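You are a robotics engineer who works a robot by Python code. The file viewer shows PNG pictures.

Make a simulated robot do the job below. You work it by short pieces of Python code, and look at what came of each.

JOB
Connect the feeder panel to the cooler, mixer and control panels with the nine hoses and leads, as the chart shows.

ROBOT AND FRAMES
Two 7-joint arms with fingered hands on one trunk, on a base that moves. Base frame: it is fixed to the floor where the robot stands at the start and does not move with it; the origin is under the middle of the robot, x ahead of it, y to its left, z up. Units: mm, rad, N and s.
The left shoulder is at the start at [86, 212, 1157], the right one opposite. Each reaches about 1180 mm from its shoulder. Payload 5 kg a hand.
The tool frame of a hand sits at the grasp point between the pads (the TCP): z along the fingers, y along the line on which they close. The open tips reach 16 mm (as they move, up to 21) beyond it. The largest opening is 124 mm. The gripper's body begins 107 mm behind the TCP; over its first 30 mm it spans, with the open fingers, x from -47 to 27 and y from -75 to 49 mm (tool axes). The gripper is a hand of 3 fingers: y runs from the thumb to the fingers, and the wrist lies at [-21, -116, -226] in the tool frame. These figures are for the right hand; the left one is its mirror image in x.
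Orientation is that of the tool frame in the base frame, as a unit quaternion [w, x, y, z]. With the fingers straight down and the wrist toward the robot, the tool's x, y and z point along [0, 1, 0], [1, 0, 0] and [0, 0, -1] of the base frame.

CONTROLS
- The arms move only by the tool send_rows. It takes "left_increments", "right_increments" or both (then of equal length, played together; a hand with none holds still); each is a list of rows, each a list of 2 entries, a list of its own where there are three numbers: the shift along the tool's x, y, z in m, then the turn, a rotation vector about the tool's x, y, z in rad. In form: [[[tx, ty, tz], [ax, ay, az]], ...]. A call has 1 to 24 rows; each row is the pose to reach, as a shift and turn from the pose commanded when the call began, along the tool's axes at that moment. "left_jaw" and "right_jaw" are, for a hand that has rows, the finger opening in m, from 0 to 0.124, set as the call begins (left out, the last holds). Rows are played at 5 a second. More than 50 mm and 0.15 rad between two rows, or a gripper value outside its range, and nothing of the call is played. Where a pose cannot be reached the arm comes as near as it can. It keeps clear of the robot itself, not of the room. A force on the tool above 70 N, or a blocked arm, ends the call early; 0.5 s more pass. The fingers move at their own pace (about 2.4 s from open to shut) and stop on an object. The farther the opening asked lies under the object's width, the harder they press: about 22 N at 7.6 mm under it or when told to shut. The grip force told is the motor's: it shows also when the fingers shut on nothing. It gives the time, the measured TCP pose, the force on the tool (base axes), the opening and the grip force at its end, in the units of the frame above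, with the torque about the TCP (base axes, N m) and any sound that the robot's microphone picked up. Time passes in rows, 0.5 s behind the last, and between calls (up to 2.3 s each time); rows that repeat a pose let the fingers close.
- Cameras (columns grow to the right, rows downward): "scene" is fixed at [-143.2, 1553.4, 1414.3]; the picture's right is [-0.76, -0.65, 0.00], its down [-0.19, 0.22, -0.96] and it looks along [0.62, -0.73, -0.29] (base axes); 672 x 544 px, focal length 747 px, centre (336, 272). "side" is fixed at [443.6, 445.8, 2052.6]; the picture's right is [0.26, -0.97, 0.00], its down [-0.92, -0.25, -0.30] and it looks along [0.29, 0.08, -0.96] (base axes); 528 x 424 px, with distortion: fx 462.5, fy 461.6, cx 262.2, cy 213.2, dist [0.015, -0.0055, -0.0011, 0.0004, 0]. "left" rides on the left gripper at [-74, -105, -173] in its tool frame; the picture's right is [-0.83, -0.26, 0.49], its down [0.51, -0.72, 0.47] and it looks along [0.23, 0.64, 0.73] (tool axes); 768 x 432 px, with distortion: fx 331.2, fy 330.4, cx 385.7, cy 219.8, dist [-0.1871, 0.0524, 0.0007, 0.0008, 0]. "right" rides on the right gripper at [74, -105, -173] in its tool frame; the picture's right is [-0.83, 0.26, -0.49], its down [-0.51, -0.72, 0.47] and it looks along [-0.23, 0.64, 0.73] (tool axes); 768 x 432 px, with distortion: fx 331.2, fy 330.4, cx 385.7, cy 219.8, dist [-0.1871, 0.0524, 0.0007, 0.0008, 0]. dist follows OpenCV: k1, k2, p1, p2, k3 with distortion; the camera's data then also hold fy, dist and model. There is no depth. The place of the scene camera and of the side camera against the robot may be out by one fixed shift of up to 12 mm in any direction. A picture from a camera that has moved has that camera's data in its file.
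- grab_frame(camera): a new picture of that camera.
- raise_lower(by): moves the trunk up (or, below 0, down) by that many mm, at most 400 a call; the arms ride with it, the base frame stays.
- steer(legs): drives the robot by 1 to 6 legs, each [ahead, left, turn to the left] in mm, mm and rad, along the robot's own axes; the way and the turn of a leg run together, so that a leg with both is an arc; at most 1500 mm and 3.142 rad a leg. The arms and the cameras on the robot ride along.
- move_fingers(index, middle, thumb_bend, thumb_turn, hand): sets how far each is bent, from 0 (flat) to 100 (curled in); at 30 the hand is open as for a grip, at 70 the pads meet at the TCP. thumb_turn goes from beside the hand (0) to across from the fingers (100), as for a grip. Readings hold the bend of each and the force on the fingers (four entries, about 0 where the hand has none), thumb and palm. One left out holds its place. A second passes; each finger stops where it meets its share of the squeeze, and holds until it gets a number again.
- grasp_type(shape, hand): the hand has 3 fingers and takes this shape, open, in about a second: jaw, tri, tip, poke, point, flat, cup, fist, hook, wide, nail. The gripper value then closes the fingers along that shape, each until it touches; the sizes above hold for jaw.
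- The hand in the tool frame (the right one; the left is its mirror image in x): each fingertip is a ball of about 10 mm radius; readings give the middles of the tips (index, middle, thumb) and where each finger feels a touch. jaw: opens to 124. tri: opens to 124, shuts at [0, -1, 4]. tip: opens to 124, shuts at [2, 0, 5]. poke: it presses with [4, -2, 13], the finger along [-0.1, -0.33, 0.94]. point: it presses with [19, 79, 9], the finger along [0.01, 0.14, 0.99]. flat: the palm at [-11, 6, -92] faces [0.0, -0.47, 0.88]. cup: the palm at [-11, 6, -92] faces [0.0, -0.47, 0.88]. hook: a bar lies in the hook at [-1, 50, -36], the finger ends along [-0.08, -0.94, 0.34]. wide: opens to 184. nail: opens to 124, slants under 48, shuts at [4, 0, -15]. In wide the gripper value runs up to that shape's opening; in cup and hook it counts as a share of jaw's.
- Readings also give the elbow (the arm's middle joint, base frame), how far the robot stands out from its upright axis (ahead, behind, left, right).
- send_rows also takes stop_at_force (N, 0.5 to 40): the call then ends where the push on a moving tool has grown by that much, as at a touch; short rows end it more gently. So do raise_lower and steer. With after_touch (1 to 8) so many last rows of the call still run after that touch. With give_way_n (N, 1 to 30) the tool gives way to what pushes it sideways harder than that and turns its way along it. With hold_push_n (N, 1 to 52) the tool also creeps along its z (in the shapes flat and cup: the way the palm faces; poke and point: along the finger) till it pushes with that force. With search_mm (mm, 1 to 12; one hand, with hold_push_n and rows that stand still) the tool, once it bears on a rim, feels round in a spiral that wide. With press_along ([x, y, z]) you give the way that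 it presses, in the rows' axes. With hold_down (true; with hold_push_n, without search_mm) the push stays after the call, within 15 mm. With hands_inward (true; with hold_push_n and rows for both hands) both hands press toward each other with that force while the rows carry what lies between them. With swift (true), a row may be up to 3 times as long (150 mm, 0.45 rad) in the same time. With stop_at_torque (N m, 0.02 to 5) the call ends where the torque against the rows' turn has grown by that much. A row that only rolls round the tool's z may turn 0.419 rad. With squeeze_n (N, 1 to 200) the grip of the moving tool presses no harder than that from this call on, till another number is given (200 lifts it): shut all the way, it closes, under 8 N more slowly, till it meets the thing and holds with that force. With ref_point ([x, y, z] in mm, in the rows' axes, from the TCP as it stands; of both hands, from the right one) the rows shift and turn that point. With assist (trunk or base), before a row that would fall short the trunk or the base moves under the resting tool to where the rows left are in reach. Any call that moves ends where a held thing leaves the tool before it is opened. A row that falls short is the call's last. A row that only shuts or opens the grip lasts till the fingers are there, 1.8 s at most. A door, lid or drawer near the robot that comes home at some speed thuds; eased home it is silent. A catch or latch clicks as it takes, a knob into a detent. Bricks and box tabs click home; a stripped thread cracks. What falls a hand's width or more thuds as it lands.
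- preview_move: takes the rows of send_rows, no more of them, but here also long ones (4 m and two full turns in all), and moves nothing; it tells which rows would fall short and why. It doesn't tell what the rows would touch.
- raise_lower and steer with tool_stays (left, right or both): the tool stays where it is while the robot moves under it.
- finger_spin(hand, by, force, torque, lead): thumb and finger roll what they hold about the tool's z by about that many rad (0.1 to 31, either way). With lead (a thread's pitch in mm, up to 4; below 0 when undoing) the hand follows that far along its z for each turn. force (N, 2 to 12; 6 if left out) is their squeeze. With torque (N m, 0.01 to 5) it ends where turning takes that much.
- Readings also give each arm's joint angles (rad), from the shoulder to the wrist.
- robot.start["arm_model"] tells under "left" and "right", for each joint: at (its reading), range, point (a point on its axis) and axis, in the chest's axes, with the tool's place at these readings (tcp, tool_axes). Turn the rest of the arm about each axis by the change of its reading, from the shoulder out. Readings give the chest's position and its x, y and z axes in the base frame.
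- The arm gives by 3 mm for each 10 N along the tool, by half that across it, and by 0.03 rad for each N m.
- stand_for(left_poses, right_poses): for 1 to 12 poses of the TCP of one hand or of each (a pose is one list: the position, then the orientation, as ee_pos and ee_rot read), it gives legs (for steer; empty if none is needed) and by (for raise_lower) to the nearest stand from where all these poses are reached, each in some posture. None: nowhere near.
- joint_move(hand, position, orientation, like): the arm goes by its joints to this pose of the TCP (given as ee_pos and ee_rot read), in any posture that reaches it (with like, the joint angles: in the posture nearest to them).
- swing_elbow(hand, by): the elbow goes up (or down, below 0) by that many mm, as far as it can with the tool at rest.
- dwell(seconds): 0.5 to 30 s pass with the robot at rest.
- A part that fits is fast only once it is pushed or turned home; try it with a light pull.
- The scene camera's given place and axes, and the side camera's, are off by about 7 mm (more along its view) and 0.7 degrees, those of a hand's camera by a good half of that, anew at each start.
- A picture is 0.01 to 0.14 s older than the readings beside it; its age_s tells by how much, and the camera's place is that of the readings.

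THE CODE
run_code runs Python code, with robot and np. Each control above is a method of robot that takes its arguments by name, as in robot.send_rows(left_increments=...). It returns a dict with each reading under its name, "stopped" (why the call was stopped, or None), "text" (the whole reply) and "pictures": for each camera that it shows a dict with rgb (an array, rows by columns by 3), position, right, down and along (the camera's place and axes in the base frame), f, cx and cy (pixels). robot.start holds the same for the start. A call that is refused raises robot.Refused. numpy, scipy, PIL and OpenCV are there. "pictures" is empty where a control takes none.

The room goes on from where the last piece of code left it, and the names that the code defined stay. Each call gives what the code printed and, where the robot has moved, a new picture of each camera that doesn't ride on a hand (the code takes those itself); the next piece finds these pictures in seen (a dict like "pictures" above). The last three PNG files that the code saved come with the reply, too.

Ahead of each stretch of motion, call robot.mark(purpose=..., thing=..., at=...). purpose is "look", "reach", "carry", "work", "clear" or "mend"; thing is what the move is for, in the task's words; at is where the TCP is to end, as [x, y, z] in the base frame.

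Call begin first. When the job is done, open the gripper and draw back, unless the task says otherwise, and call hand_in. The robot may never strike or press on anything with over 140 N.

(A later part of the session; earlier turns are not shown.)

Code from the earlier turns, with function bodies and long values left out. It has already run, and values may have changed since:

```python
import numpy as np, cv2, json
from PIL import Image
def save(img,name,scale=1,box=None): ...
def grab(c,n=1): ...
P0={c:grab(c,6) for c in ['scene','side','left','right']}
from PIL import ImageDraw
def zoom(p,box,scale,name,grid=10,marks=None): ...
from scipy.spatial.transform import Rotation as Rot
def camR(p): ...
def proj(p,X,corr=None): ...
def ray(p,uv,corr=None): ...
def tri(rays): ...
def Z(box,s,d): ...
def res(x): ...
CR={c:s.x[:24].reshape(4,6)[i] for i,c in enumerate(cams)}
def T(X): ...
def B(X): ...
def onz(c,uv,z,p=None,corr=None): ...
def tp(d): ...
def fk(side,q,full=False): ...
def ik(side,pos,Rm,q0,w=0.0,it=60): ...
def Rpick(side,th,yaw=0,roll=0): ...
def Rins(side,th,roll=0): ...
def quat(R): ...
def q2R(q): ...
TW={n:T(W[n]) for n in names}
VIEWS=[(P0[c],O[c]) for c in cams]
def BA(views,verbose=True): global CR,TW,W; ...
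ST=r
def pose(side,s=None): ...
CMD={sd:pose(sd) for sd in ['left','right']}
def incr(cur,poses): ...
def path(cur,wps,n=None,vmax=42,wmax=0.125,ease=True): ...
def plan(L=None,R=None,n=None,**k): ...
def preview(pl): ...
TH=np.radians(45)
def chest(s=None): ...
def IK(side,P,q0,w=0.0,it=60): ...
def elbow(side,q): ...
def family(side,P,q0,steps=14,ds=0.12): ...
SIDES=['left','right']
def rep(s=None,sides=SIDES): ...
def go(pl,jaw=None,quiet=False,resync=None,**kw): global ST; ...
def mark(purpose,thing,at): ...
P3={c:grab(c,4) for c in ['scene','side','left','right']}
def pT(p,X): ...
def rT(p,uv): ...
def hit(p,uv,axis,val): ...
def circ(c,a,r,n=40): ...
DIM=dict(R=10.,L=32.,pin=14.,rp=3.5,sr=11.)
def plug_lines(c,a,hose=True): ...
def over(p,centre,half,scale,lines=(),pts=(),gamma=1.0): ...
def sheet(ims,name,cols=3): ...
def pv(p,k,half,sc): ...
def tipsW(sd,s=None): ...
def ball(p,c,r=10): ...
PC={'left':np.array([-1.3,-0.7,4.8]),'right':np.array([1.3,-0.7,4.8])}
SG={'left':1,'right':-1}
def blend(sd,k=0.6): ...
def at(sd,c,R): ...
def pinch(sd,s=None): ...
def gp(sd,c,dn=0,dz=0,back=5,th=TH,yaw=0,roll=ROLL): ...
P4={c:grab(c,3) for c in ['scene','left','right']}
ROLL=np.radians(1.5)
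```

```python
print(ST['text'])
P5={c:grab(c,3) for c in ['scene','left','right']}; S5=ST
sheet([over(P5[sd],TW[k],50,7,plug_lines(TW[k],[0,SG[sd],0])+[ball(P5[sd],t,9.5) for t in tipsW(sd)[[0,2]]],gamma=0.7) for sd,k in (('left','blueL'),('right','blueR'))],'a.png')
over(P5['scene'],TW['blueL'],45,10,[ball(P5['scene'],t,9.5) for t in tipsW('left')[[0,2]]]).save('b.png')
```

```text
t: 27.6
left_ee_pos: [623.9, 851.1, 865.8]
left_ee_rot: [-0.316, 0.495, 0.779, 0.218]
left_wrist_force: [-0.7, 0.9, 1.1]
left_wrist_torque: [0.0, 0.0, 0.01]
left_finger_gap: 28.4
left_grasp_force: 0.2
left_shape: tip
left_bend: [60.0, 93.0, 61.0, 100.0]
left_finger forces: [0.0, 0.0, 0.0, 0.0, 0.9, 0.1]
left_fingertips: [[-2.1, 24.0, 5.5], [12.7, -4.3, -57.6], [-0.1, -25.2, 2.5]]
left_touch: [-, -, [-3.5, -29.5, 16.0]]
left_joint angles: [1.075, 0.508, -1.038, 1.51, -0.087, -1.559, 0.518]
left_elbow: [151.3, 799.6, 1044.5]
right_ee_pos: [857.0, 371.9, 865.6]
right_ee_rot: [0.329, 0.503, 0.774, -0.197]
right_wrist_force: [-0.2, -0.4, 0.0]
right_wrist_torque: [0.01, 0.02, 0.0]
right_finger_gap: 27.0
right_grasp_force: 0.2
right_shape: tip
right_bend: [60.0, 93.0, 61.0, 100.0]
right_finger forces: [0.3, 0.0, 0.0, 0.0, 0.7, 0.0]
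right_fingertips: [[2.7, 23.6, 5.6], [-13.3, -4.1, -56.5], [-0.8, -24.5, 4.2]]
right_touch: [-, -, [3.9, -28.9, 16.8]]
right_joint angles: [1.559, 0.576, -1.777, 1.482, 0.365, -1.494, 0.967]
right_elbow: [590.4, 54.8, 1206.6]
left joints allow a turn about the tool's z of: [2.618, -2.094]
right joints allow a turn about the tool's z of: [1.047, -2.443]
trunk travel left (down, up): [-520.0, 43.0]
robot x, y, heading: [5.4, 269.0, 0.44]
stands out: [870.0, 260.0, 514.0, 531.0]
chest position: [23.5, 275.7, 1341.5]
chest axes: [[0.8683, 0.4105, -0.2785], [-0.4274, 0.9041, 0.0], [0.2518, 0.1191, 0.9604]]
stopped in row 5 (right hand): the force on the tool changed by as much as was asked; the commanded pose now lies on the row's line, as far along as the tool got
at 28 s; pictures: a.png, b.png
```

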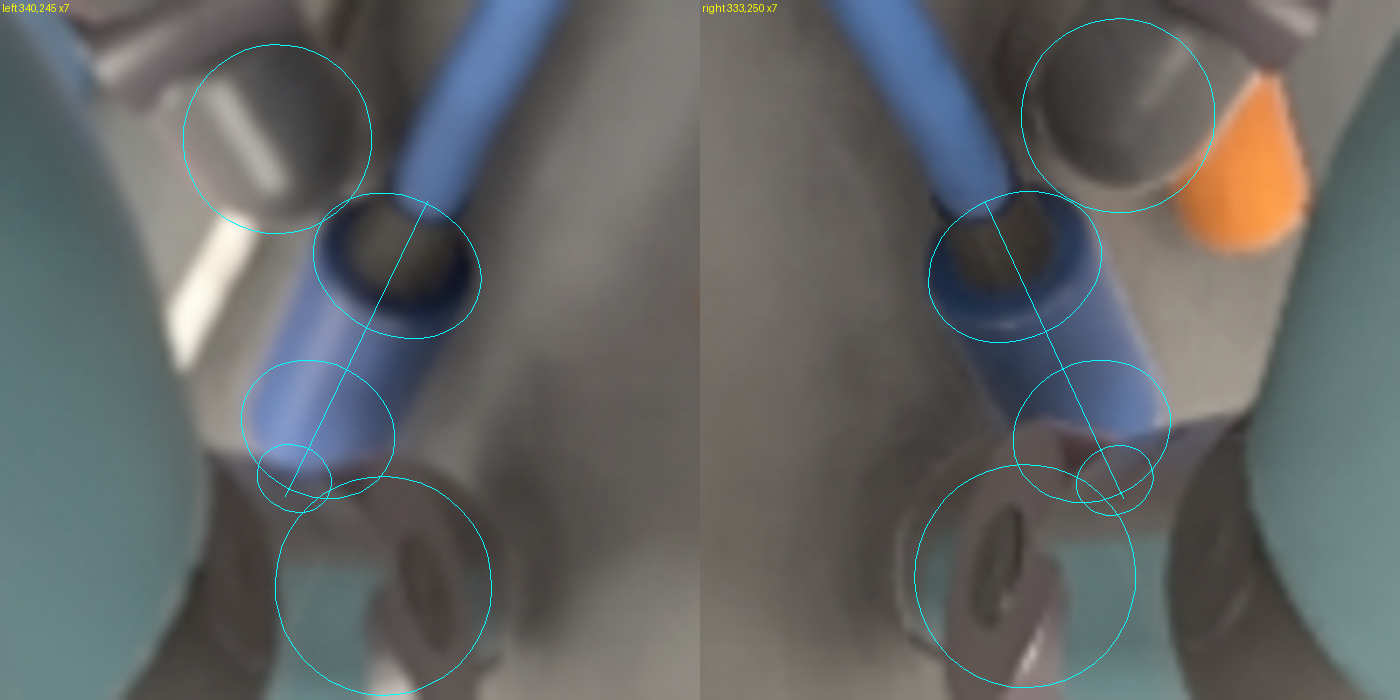

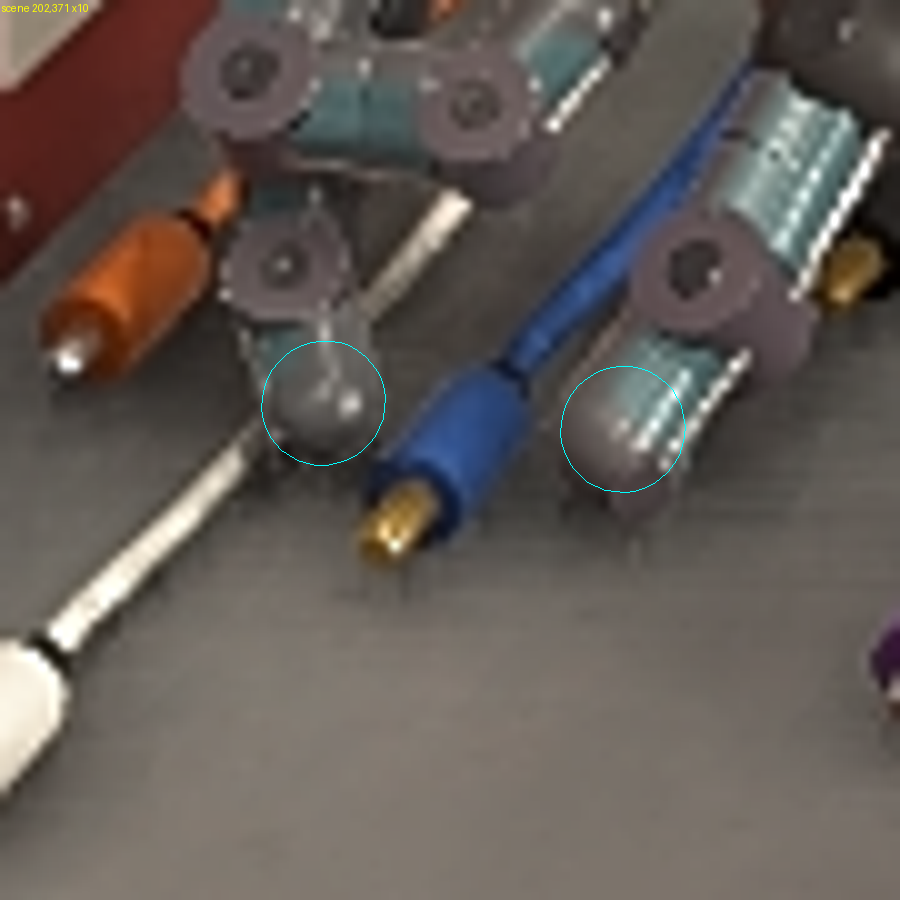

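```python
TH=np.radians(52); ROLL=np.radians(0.5)
gL=gp('left',TW['blueL'],0,0,th=TH,roll=ROLL); gR=gp('right',TW['blueR'],0,0,th=TH,roll=ROLL)
r=go(plan([gL],[gR],n=3),jaw=None)
print(ST['left_touch'] if 'left_touch' in ST else None, ST.get('right_touch'))
r=go({'left':[gL]*2,'right':[gR]*2},jaw=0)
print(ST.get('left_touch'), ST.get('right_touch'))
P6={c:grab(c,3) for c in ['scene','left','right']}; S6=ST
sheet([over(P6[sd],TW[k],50,7,plug_lines(TW[k],[0,SG[sd],0]),gamma=0.7) for sd,k in (('left','blueL'),('right','blueR'))],'a.png')
over(P6['scene'],TW['blueL'],45,10).save('b.png')
```

```text
t 28.7 stopped: None
  > left joints allow a turn about the tool's z of: [2.443, -1.92]
  > right joints allow a turn about the tool's z of: [0.873, -2.269]
left p [923.7 511.9 864.1] err [ 0.1 -0.7  0.6] [ 0.001 -0.005  0.   ] F [-0.4 -0.5  2.5] M [ 0.04 -0.03 -0.02] gap 29.0 grip 0.0
    tips [[-1.9, 23.2, 5.3], [12.7, -4.3, -57.6], [-0.1, -25.2, 2.5]] ff [2.6, 0.0, 0.0, 0.0, 0.8, 0.1] elbow [ 483.  646. 1045.] q [ 1.1   0.47 -1.09  1.46 -0.16 -1.6   0.48]
right p [935.3 -19.9 863.8] err [ 0.3 -1.3  0.3] [ 0.003 -0.004  0.001] F [-0.4 -0.1  4.4] M [-0.    0.01 -0.02] gap 27.3 grip 0.1
    tips [[1.4, 23.8, 5.5], [-13.3, -4.1, -56.5], [-0.1, -25.0, 3.7]] ff [1.8, 0.0, 0.0, 0.0, 2.3, 0.0] elbow [ 572. -173. 1206.] q [ 1.56  0.52 -1.81  1.44  0.34 -1.56  0.92]
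[[-5.2, 25.6, 16.6], None, [-4.9, -29.1, 15.5]] [[4.7, 26.0, 17.5], None, [5.3, -29.3, 17.4]]
t 29.6 stopped: None
  > left joints allow a turn about the tool's z of: [2.443, -1.92]
  > right joints allow a turn about the tool's z of: [0.873, -2.269]
left p [925.4 510.6 864.9] err [ 1.8 -2.   1.4] [ 0.001 -0.009 -0.002] F [ 2.  -0.5  4. ] M [ 0.06 -0.13 -0.02] gap 12.6 grip 0.2
    tips [[-2.0, 17.1, 6.2], [12.7, -4.3, -57.6], [0.0, -17.2, 3.9]] ff [5.5, 0.0, 0.0, 0.0, 0.2, 0.0] elbow [ 483.  646. 1045.] q [ 1.1   0.47 -1.09  1.46 -0.16 -1.6   0.48]
right p [934.8 -18.7 865.2] err [-0.1 -0.1  1.7] [ 0.003 -0.01   0.006] F [ 1.5 -0.8  6.1] M [-0.05 -0.15  0.  ] gap 10.9 grip 0.0
    tips [[2.0, 17.1, 5.3], [-13.3, -4.1, -56.5], [0.1, -16.5, 3.3]] ff [6.4, 0.1, 0.0, 0.0, 0.6, 0.1] elbow [ 572. -173. 1206.] q [ 1.56  0.52 -1.81  1.44  0.33 -1.56  0.92]
[[-5.6, 20.1, 16.7], None, None] [[4.7, 19.9, 17.3], None, [2.1, -6.4, 5.1]]
at 30 s; pictures: scene, side, a.png, b.png
```

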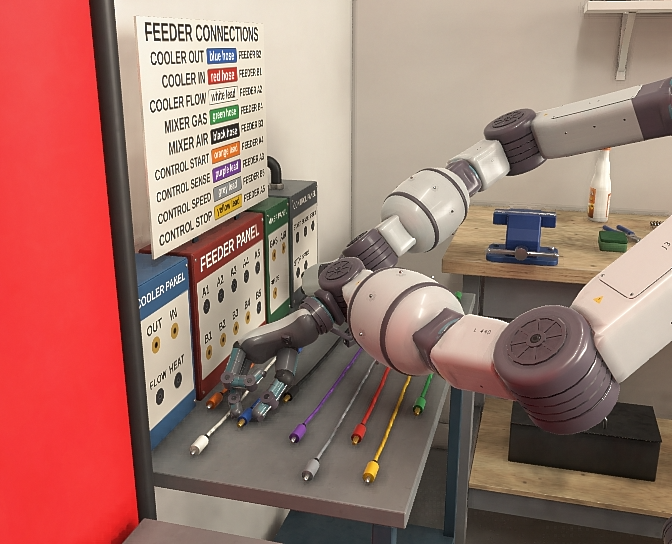

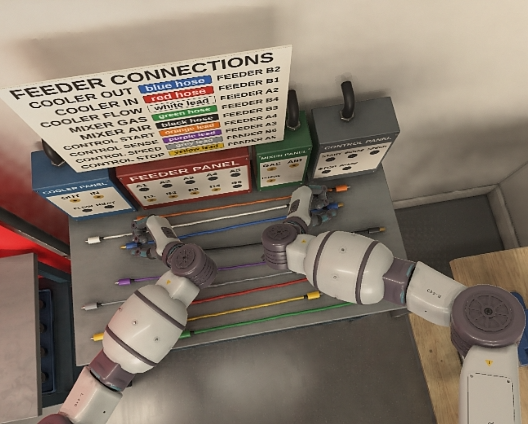

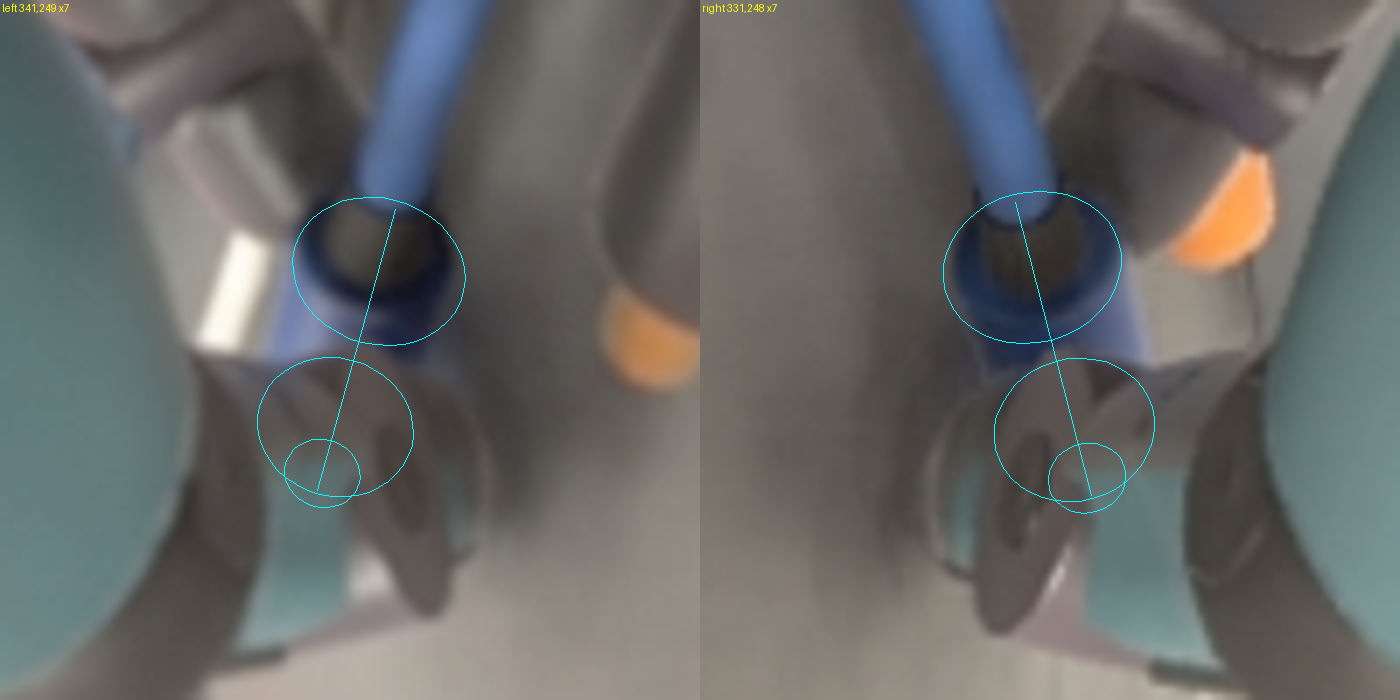

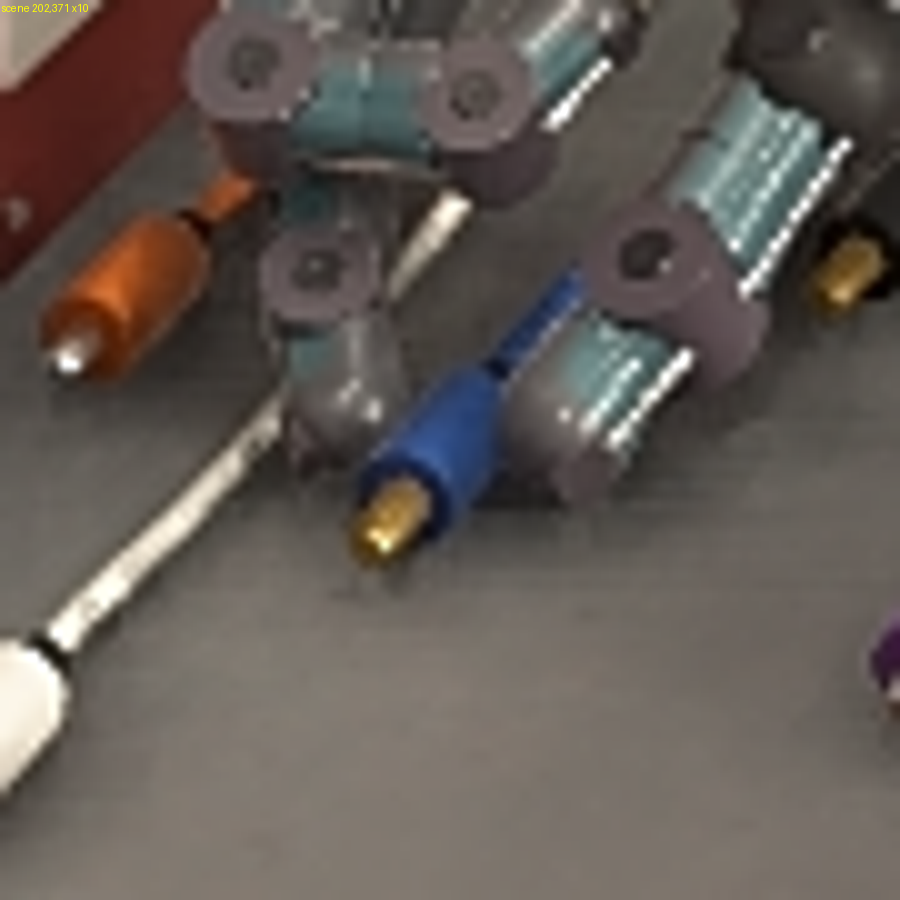

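```python
ST=robot.dwell(seconds=0.5); rep(); print(ST.get('left_touch'), ST.get('right_touch'),ST['left_bend'],ST['right_bend'])
P6={c:grab(c,3) for c in ['scene','left','right']}; S6=ST
sheet([over(P6[sd],TW[k],50,7,plug_lines(TW[k],[0,SG[sd],0]),gamma=0.7) for sd,k in (('left','blueL'),('right','blueR'))],'a.png')
over(P6['scene'],TW['blueL'],45,10).save('b.png')
```

```text
t 30.1 stopped: None
left p [925.6 510.9 865.2] err [ 2.  -1.7  1.7] [ 0.001 -0.009 -0.002] F [1.2 1.7 8. ] M [ 0.1  -0.16  0.  ] gap 10.1 grip 21.8
    tips [[-2.6, 15.4, 5.1], [13.6, -4.7, -60.8], [-0.6, -14.5, 3.2]] ff [19.5, 0.0, 0.0, 0.1, 11.7, 0.0] elbow [ 483.  646. 1045.] q [ 1.1   0.47 -1.09  1.46 -0.16 -1.6   0.48]
right p [935.1 -18.5 865.4] err [0.2 0.1 1.9] [ 0.004 -0.009  0.001] F [ 2.1 -1.   6.1] M [-0.09 -0.16  0.  ] gap 8.6 grip 21.9
    tips [[2.4, 15.3, 5.6], [-12.8, -4.4, -59.6], [0.7, -14.4, 3.2]] ff [21.7, 0.1, 0.0, 0.0, 14.9, 0.1] elbow [ 572. -173. 1206.] q [ 1.56  0.52 -1.81  1.44  0.33 -1.56  0.92]
[[-4.0, 12.2, 9.3], None, [-1.4, -6.5, 3.8]] [[2.8, 11.2, 9.1], None, [2.2, -6.7, 4.5]] [65.0, 95.0, 66.0, 100.0] [65.0, 95.0, 67.0, 100.0]
at 30 s; pictures: scene, side, a.png, b.png
```

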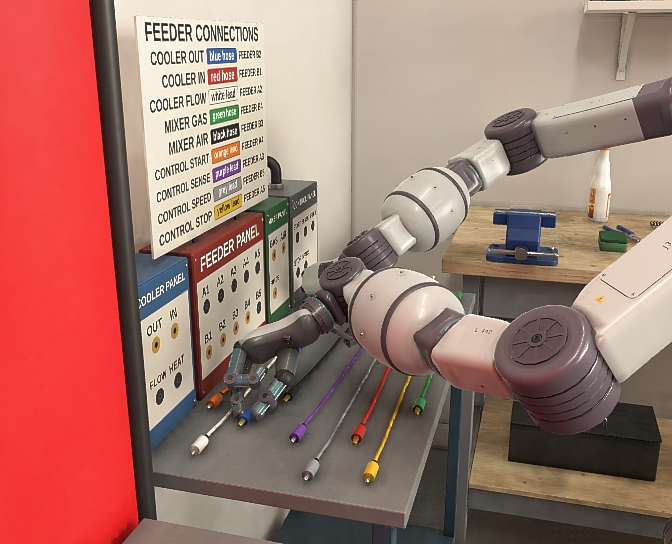

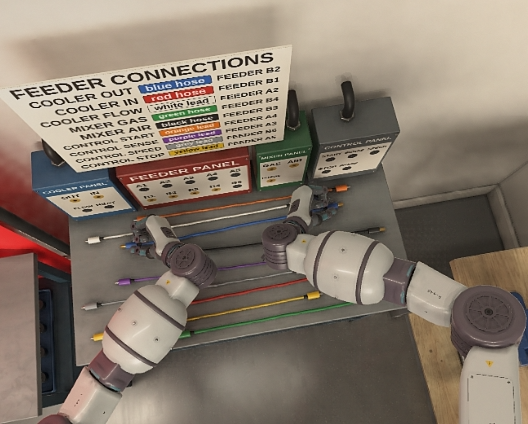

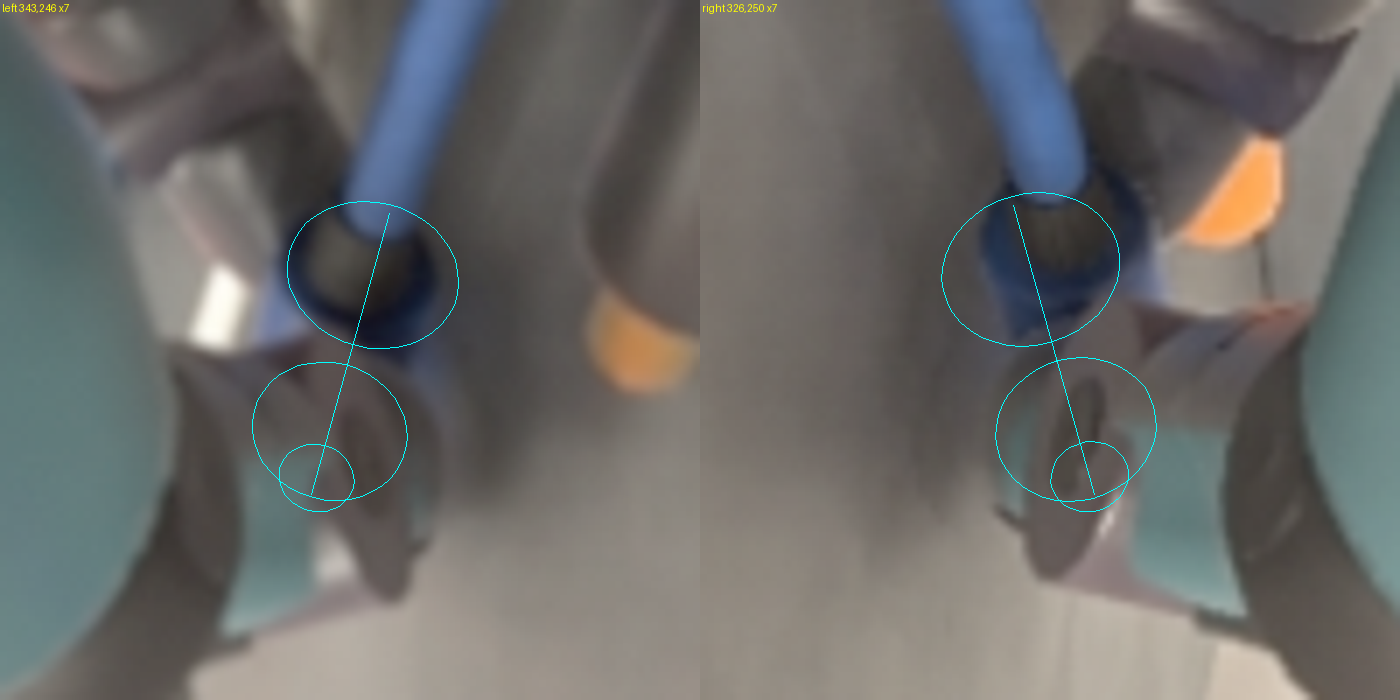

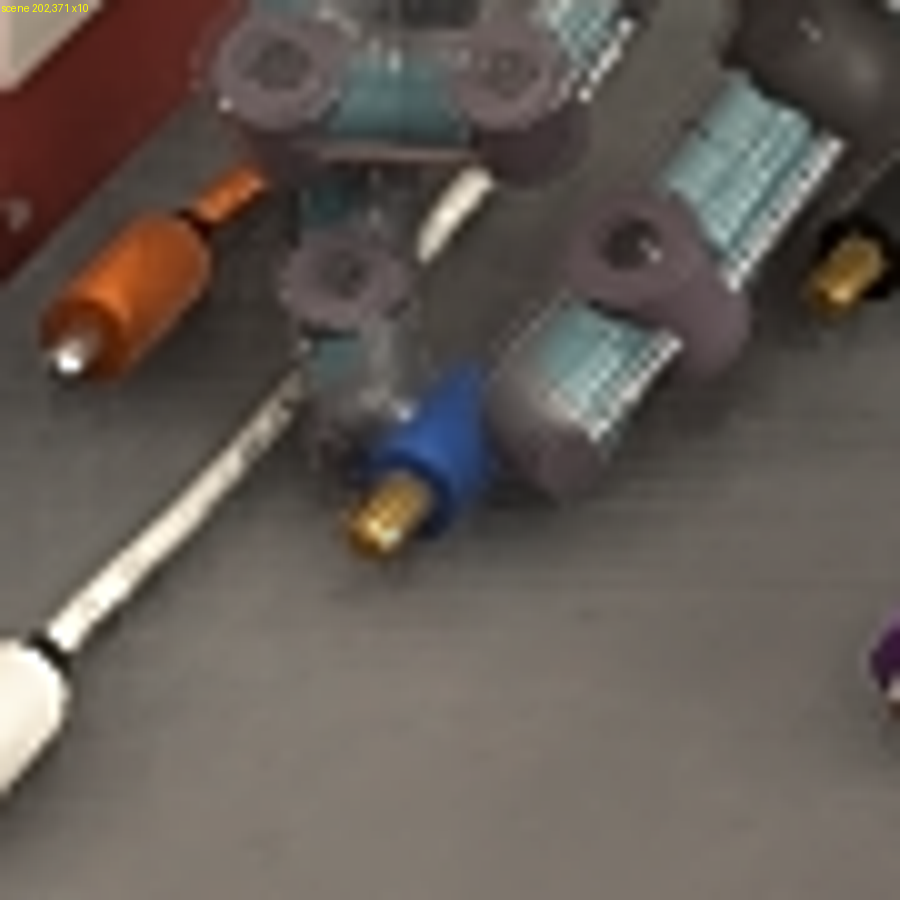

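```python
def ip(sd,sock,gap,d=(0,0,0),th=None,reach=34.5,yaw=0,pitch=0):
    th=TH if th is None else th
    R=Rot.from_euler('z',yaw).as_matrix()@Rot.from_euler('y',pitch).as_matrix()@Rins(sd,th,ROLL)
    return at(sd,TW[sock]-[reach+gap,0,0]+np.array(d,float),R)
def ypose(sd,c,frac,th=None):
    th=TH if th is None else th
    return at(sd,c,Rpick(sd,th,-SG[sd]*frac*np.pi/2,ROLL))
def check(pl,every=3):
    q={sd:np.array(ST[sd+'_joint angles']) for sd in SIDES}; n=len(next(iter(pl.values()))); mind=1e9
    for i in range(n):
        w={}
        for sd in SIDES:
            P=pl[sd][i] if sd in pl else CMD[sd]
            q[sd],e=IK(sd,P,q[sd],0,12)
            w[sd]=np.array([P[0]+P[1]@np.array(v)*1.0 for v in ([21*SG[sd],-116,-226],[-74*SG[sd],-105,-173],[0,0,-110],[0,30,-60],[0,0,0])])
            if e>0.01: print('short',sd,i,e)
        mind=min(mind,np.linalg.norm(w['left'][:,None]-w['right'][None],axis=2).min())
    print('rows',n,'min hand-hand',round(mind),{sd:(elbow(sd,q[sd]).round().tolist(),q[sd].round(2).tolist()) for sd in pl})
pl=plan([ypose('left',[922,514,890],0),ypose('left',[915,570,975],0.6),ip('left','OUT',25)],
        [ypose('right',[932,-12,890],0),ypose('right',[900,200,940],0.55),ip('right','B2',25)],vmax=32,wmax=0.11)
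check(pl)
```

```text
rows 21 min hand-hand 146 {'left': ([380.0, 866.0, 1243.0], [1.44, 1.09, -1.37, 1.52, 2.13, -0.47, -1.98]), 'right': ([619.0, -87.0, 1275.0], [1.75, 0.33, -1.99, 1.49, 0.17, -0.4, 0.41])}
at 30 s; pictures: none, as the robot has not moved
```

```python
mark('carry','blue hose',ip('left','OUT',25)[0])
r=go(pl); print(ST.get('left_touch'), ST.get('right_touch'))
def shot(n=3): return {c:grab(c,n) for c in ['scene','side','left','right']}
P7=shot(); S7=ST
save(P7['left']['rgb'],'a.png',2); save(P7['right']['rgb'],'b.png',2); zoom(P7['scene'],(120,230,370,480),5,'c.png')
```

```text
t 33.9 stopped: stopped in row 16 (right hand): the held thing left the tool; the commanded pose is now the measured one
  > left joints allow a turn about the tool's z of: [3.84, -4.538]
  > right joints allow a turn about the tool's z of: [3.491, -3.84]
  > heard: thud
  > stopped in row 16 (right hand): the held thing left the tool; the commanded pose is now the measured one
left p [913.8 571.  986.2] err [-42.8 -37.7 -19.1] [ 0.003 -0.009  0.552] F [ 0.5 -0.7  1.3] M [ 0.    0.03 -0.02] gap 7.6 grip 21.8
    tips [[-3.2, 6.7, 3.3], [12.9, -3.5, -70.8], [0.0, -7.4, 0.6]] ff [0.1, 0.0, 0.0, 0.0, 0.0, 0.0] elbow [ 368.  858. 1183.] q [ 1.18  1.05 -1.14  1.86  0.42 -0.66 -0.17]
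right p [902.9 242.6 944.4] err [ -53.  -145.9   19.1] [ 0.003 -0.006 -0.548] F [-0.7 -0.6  0.7] M [-0.    0.07  0.  ] gap 0.1 grip 9.1
    tips [[3.4, 7.7, 5.4], [-12.8, -3.8, -56.5], [-0.4, -10.0, 3.6]] ff [0.0, 0.0, 0.0, 0.0, 0.0, 0.0] elbow [ 591. -168. 1264.] q [ 1.71  0.5  -1.92  1.81  0.15 -1.06  0.61]
None None
at 34 s; pictures: scene, side, a.png, b.png, c.png
```

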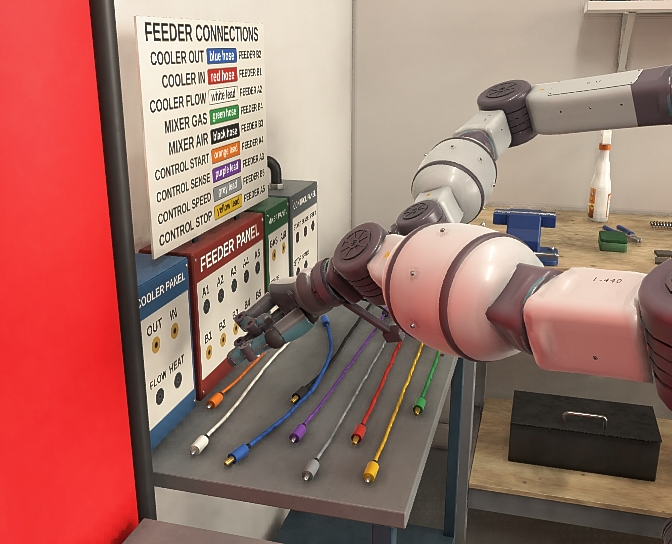

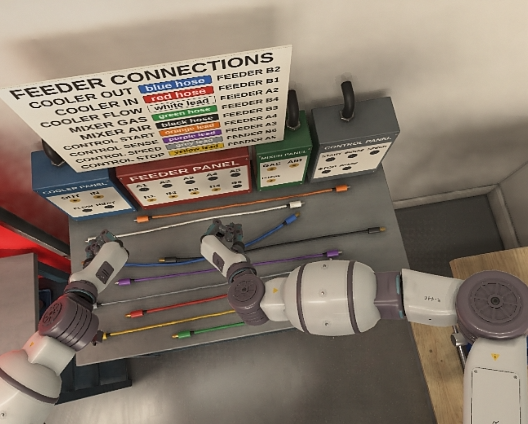

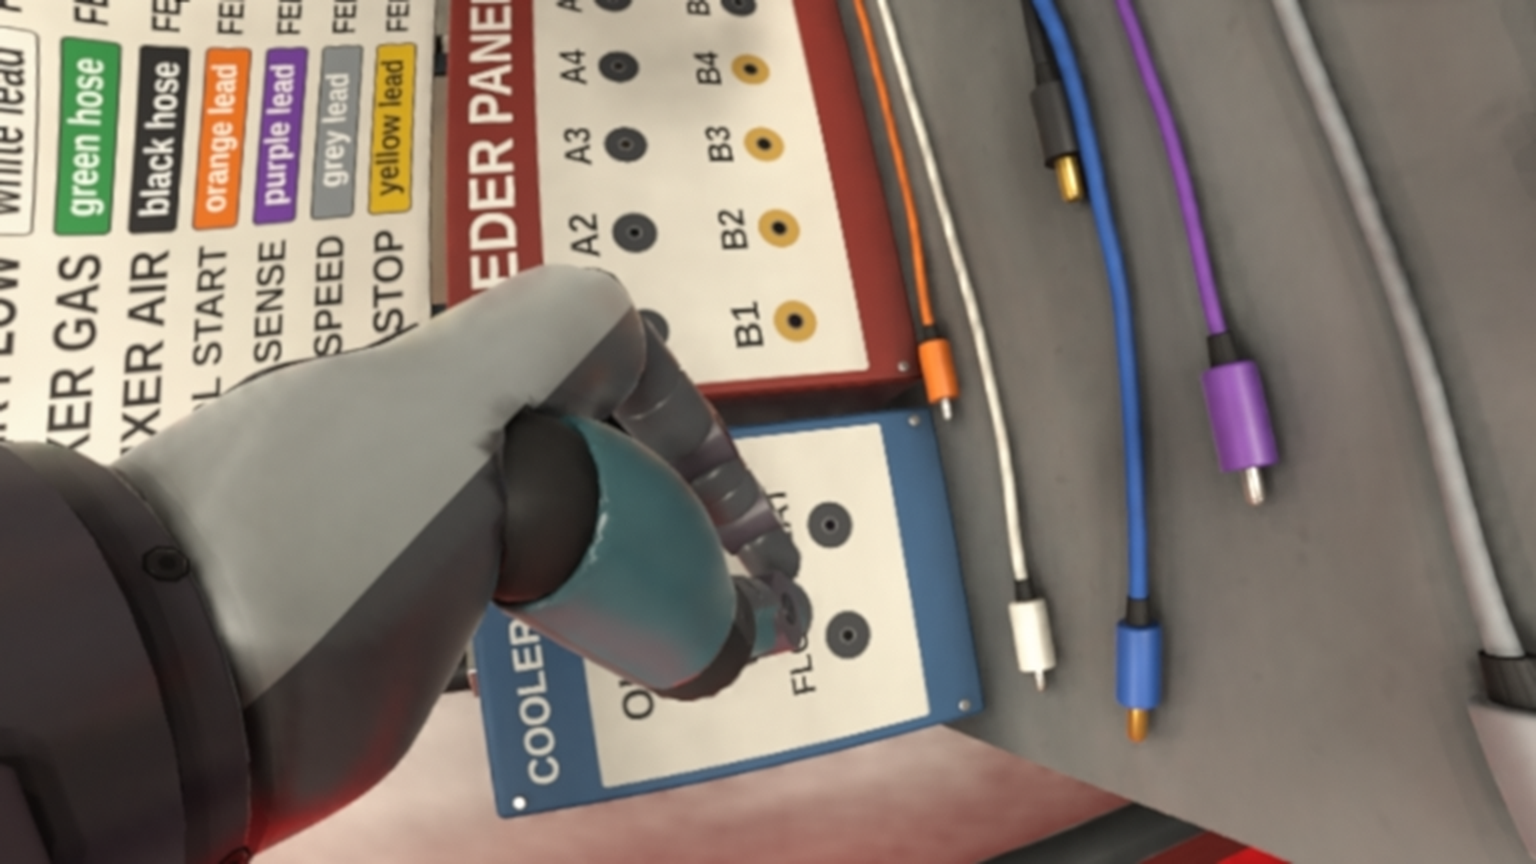

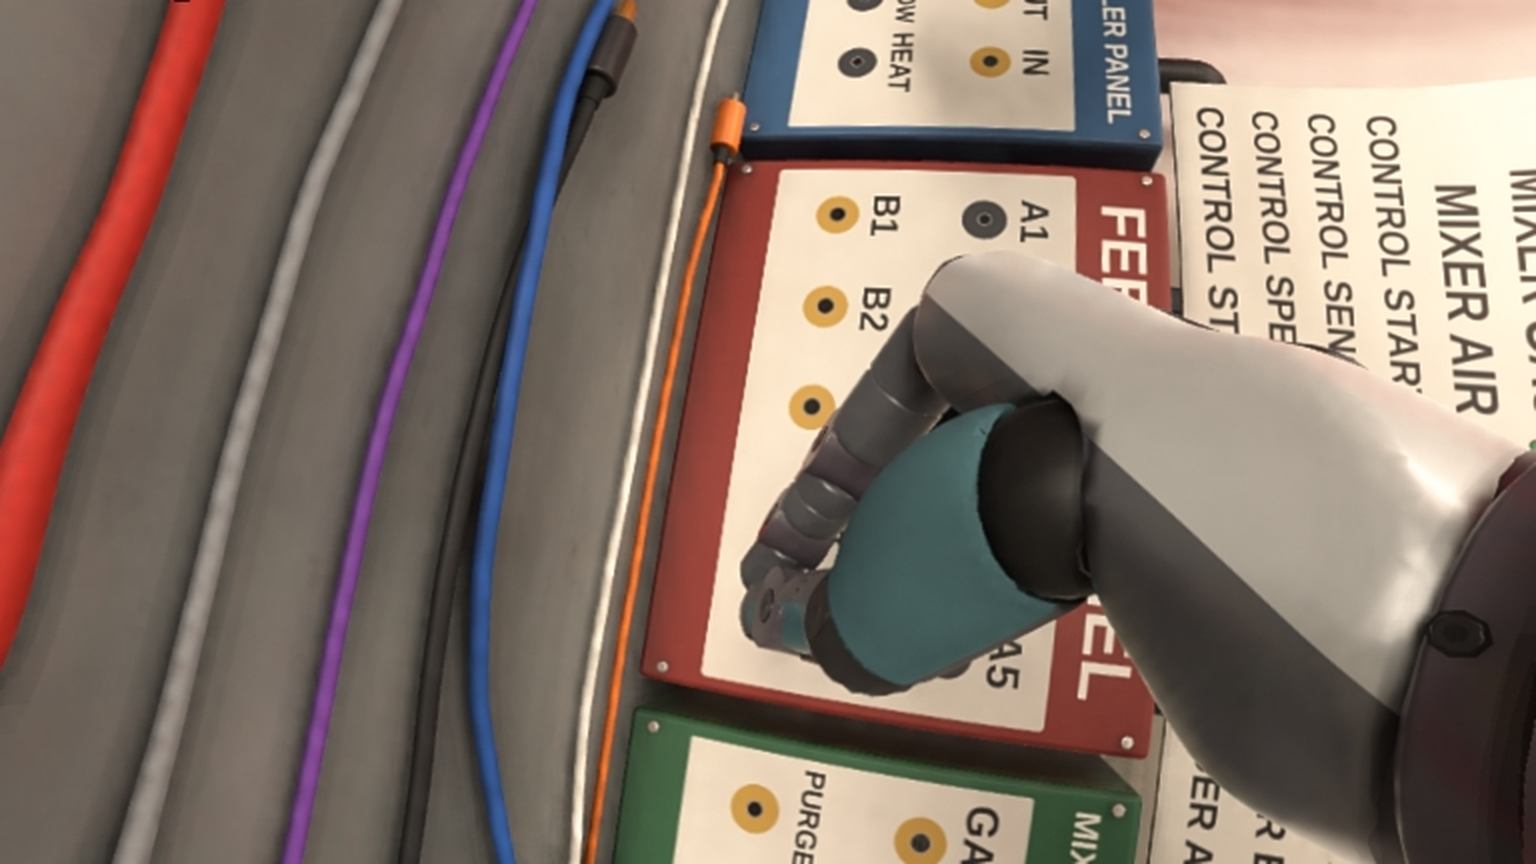

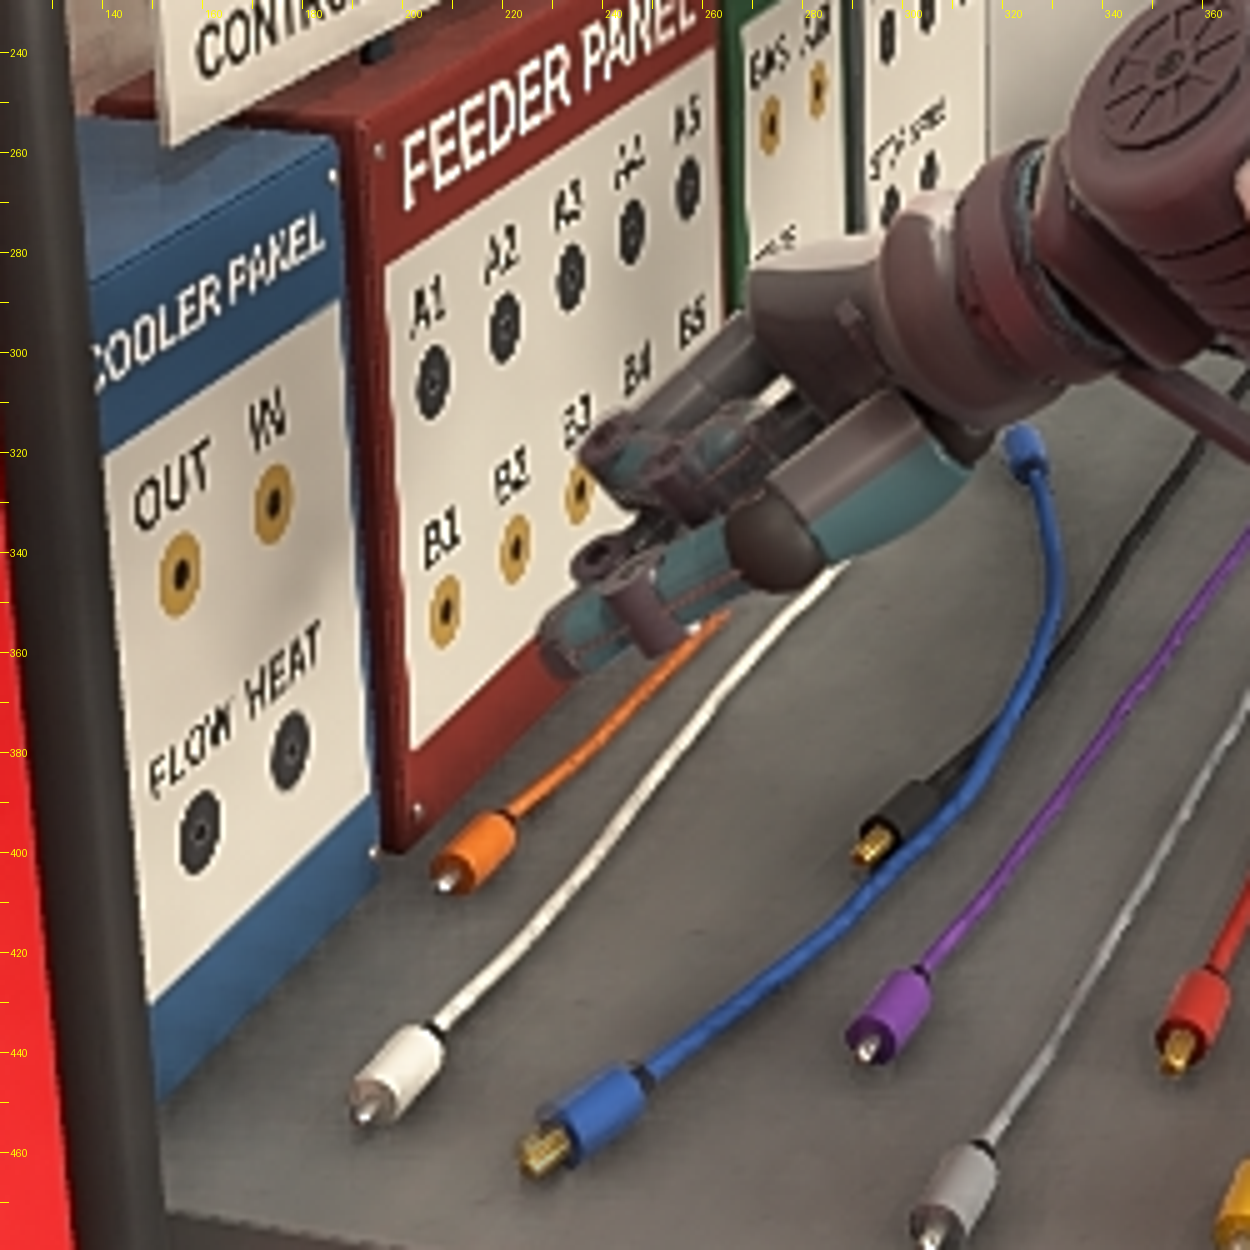

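```python
from scipy.spatial import ConvexHull
from scipy.ndimage import map_coordinates, gaussian_filter
from scipy.optimize import minimize
def hull_pts(p,c,a,n=48,R=8.,L=30.):
    pts=np.vstack([circ(c+a*L/2,a,R,24)[:-1],circ(c-a*L/2,a,R,24)[:-1]]); uv=pT(p,pts)
    h=uv[ConvexHull(uv).vertices]; h=np.vstack([h,h[:1]]); s=np.r_[0,np.cumsum(np.linalg.norm(np.diff(h,axis=0),axis=1))]
    t=(np.arange(n)+0.5)/n*s[-1]; f=lambda t:np.stack([np.interp(t%s[-1],s,h[:,0]),np.interp(t%s[-1],s,h[:,1])],1)
    q=f(t); tg=f(t+0.7)-f(t-0.7); nr=np.stack([tg[:,1],-tg[:,0]],1); nr/=np.linalg.norm(nr,axis=1)[:,None]
    if ((q-q.mean(0))*nr).sum()<0: nr=-nr
    return q,nr
def feat(p,col):
    im=p['rgb'].astype(np.float32); r,g,b=im[...,0],im[...,1],im[...,2]; s=r+g+b+30
    f={'blue':(b-r)/s,'red':(r-g)/s,'green':(g-r)/s,'orange':(r-b)/s,'yellow':((r+g)/2-b)/s,'purple':((r+b)/2-g)/s*2,'white':np.log(s)*0.4,'black':-np.log(s)*0.4,'grey':np.log(s)*0.4+2*(b-r)/s}[col]
    return gaussian_filter(f,0.5)
def fit_plug(views,col,c0,yaw0,zfix=858.):
    F=[feat(p,col) for p in views]
    def cost(x,d):
        c=np.array([x[0],x[1],zfix]); a=np.array([np.cos(x[2]/30),np.sin(x[2]/30),0]); t=0
        for p,f in zip(views,F):
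            q,nr=hull_pts(p,c,a); w=1. if p['name'] in SIDES else 0.3
            for dd in d:
                t-=w*(map_coordinates(f,(q-nr*dd).T[::-1],order=1,mode='nearest')-map_coordinates(f,(q+nr*dd).T[::-1],order=1,mode='nearest')).mean()
        return t
    x=np.array([c0[0],c0[1],yaw0*30])
    for d,st in (((2,4),3.),((0.8,1.6),1.)):
        x=minimize(cost,x,args=(d,),method='Nelder-Mead',options=dict(initial_simplex=np.vstack([x,x+st*np.eye(3)]),xatol=0.05,fatol=1e-5)).x
    return np.array([x[0],x[1],zfix]),x[2]/30
def av(y): return np.array([np.cos(y),np.sin(y),0])
c0=hit(P7['left'],(1139/2,666/2),2,858); t0=hit(P7['left'],(1137/2,738/2),2,858); y0=np.arctan2(*(t0-c0)[1::-1])
bL,yL=fit_plug([P7['left']],'blue',c0,y0); print(c0,y0,bL,np.degrees(yL))
c1=hit(P7['side'],(292,219),2,858); bR,yR=fit_plug([P7['side'],P7['scene']],'blue',c1,np.radians(-70)); print(c1,bR,np.degrees(yR))
sheet([over(P7['left'],bL,40,6,plug_lines(bL,av(yL))),over(P7['scene'],bL,24,10,plug_lines(bL,av(yL))),over(P7['side'],bR,24,10,plug_lines(bR,av(yR))),over(P7['scene'],bR,24,10,plug_lines(bR,av(yR)))],'a.png',2)
zoom(P7['side'],(60,170,420,360),4,'b.png')
```

```text
[895.838 625.92  858.   ] 1.3238843315561426 [896.047 624.405 858.   ] 76.29644335368089
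[920.668  87.205 858.   ] [922.206  92.763 858.   ] -67.05207780545558
at 34 s; pictures: a.png, b.png
```

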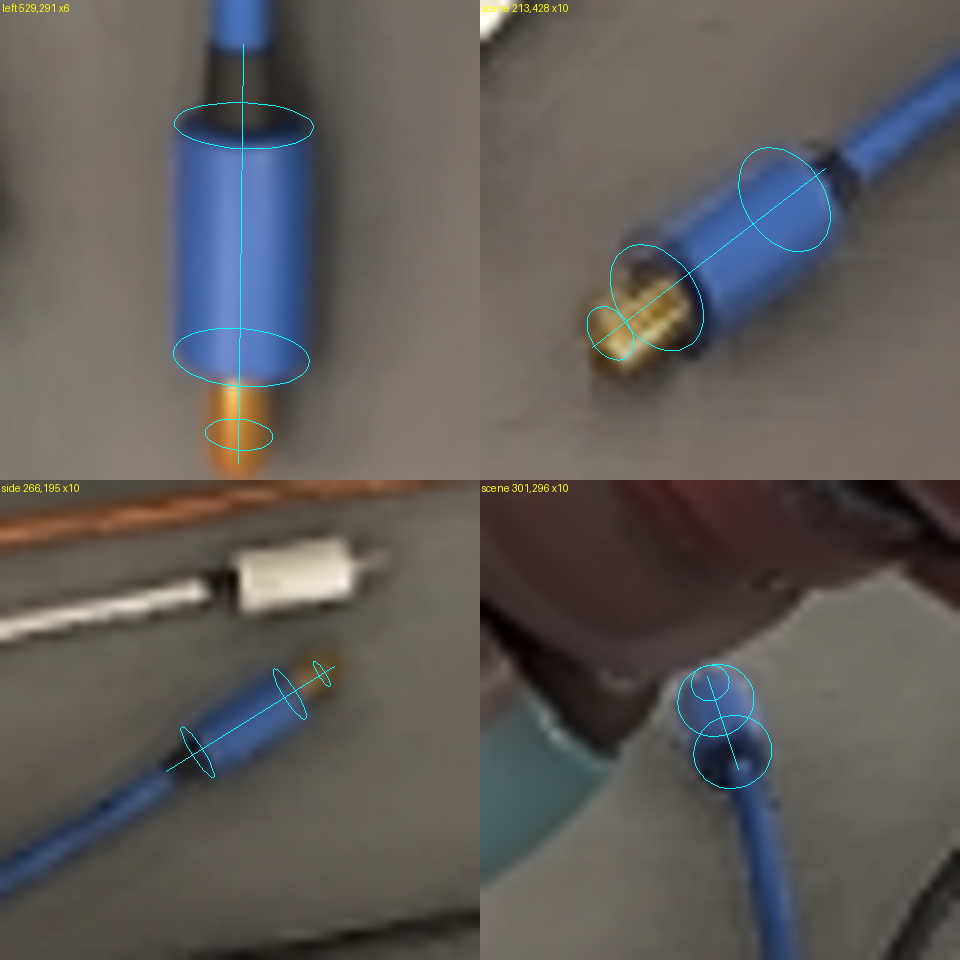

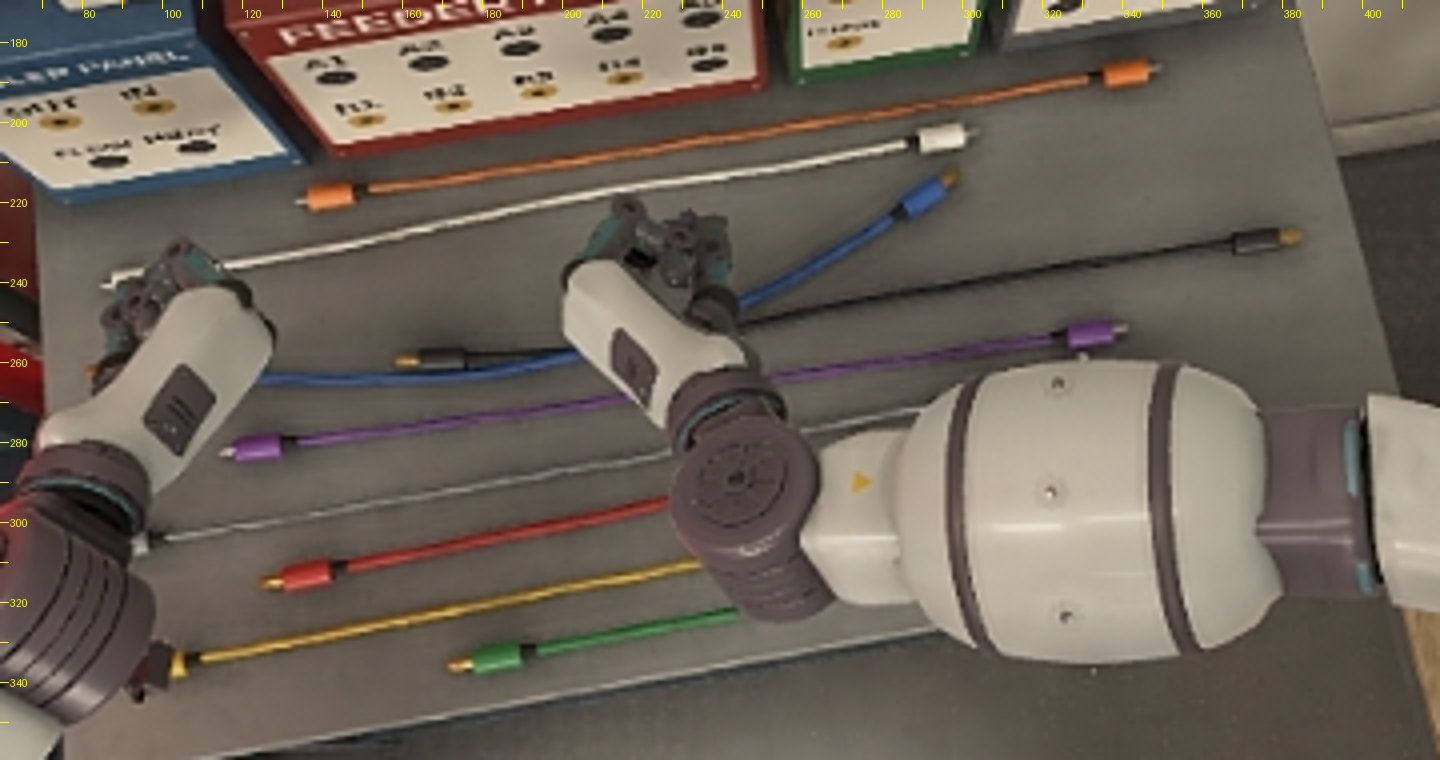

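```python
DIM['pinh']=16.3
def yawof(sd,y): return y-SG[sd]*np.pi/2
mark('mend','blue hose',bR)
ST=robot.grasp_type(shape='nail',hand='right')
for sd in SIDES: CMD[sd]=pose(sd)
pl=plan([gp('left',bL,-8,45,th=TH,yaw=yawof('left',yL),roll=ROLL)],[gp('right',bR,-8,45,th=TH,yaw=yawof('right',yR),roll=ROLL)],vmax=35)
check(pl); r=go(pl,jaw=27)
P8=shot(); S8=ST
save(P8['left']['rgb'],'a.png',1.5); save(P8['right']['rgb'],'b.png',2); zoom(P8['scene'],(180,230,430,480),5,'c.png')
```

```text
rows 9 min hand-hand 243 {'left': ([403.0, 779.0, 1085.0], [1.03, 0.8, -1.03, 1.76, -0.03, -1.38, 0.35]), 'right': ([577.0, -174.0, 1229.0], [1.63, 0.53, -1.85, 1.69, 0.25, -1.46, 0.8])}
t 37.9 stopped: None
  > left joints allow a turn about the tool's z of: [3.84, -3.316]
  > right joints allow a turn about the tool's z of: [1.047, -3.665]
left p [886.8 616.4 908.2] err [-0.3 -2.  -0.3] [0.001 0.005 0.002] F [-0.2  0.3  0.8] M [-0.    0.01  0.  ] gap 25.6 grip 0.1
    tips [[-1.7, 23.4, 4.9], [13.4, -3.6, -56.6], [0.4, -24.2, 3.9]] ff [0.0, 0.0, 0.0, 0.0, 0.0, 0.0] elbow [ 406.  778. 1085.] q [ 1.02  0.8  -1.03  1.76 -0.03 -1.38  0.35]
right p [914.4  99.1 908.4] err [ 2.1  1.9 -0.1] [0.004 0.001 0.006] F [ 0.7 -0.6  0.1] M [0.01 0.03 0.02] gap 28.0 grip 4.8
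    tips [[4.4, 20.4, -16.1], [-12.4, -4.6, -58.3], [2.8, -25.1, -17.0]] ff [0.0, 0.0, 0.1, 0.0, 0.0, 0.0] elbow [ 576. -174. 1226.] q [ 1.62  0.53 -1.84  1.68  0.24 -1.46  0.8 ]
at 38 s; pictures: scene, side, a.png, b.png, c.png
```

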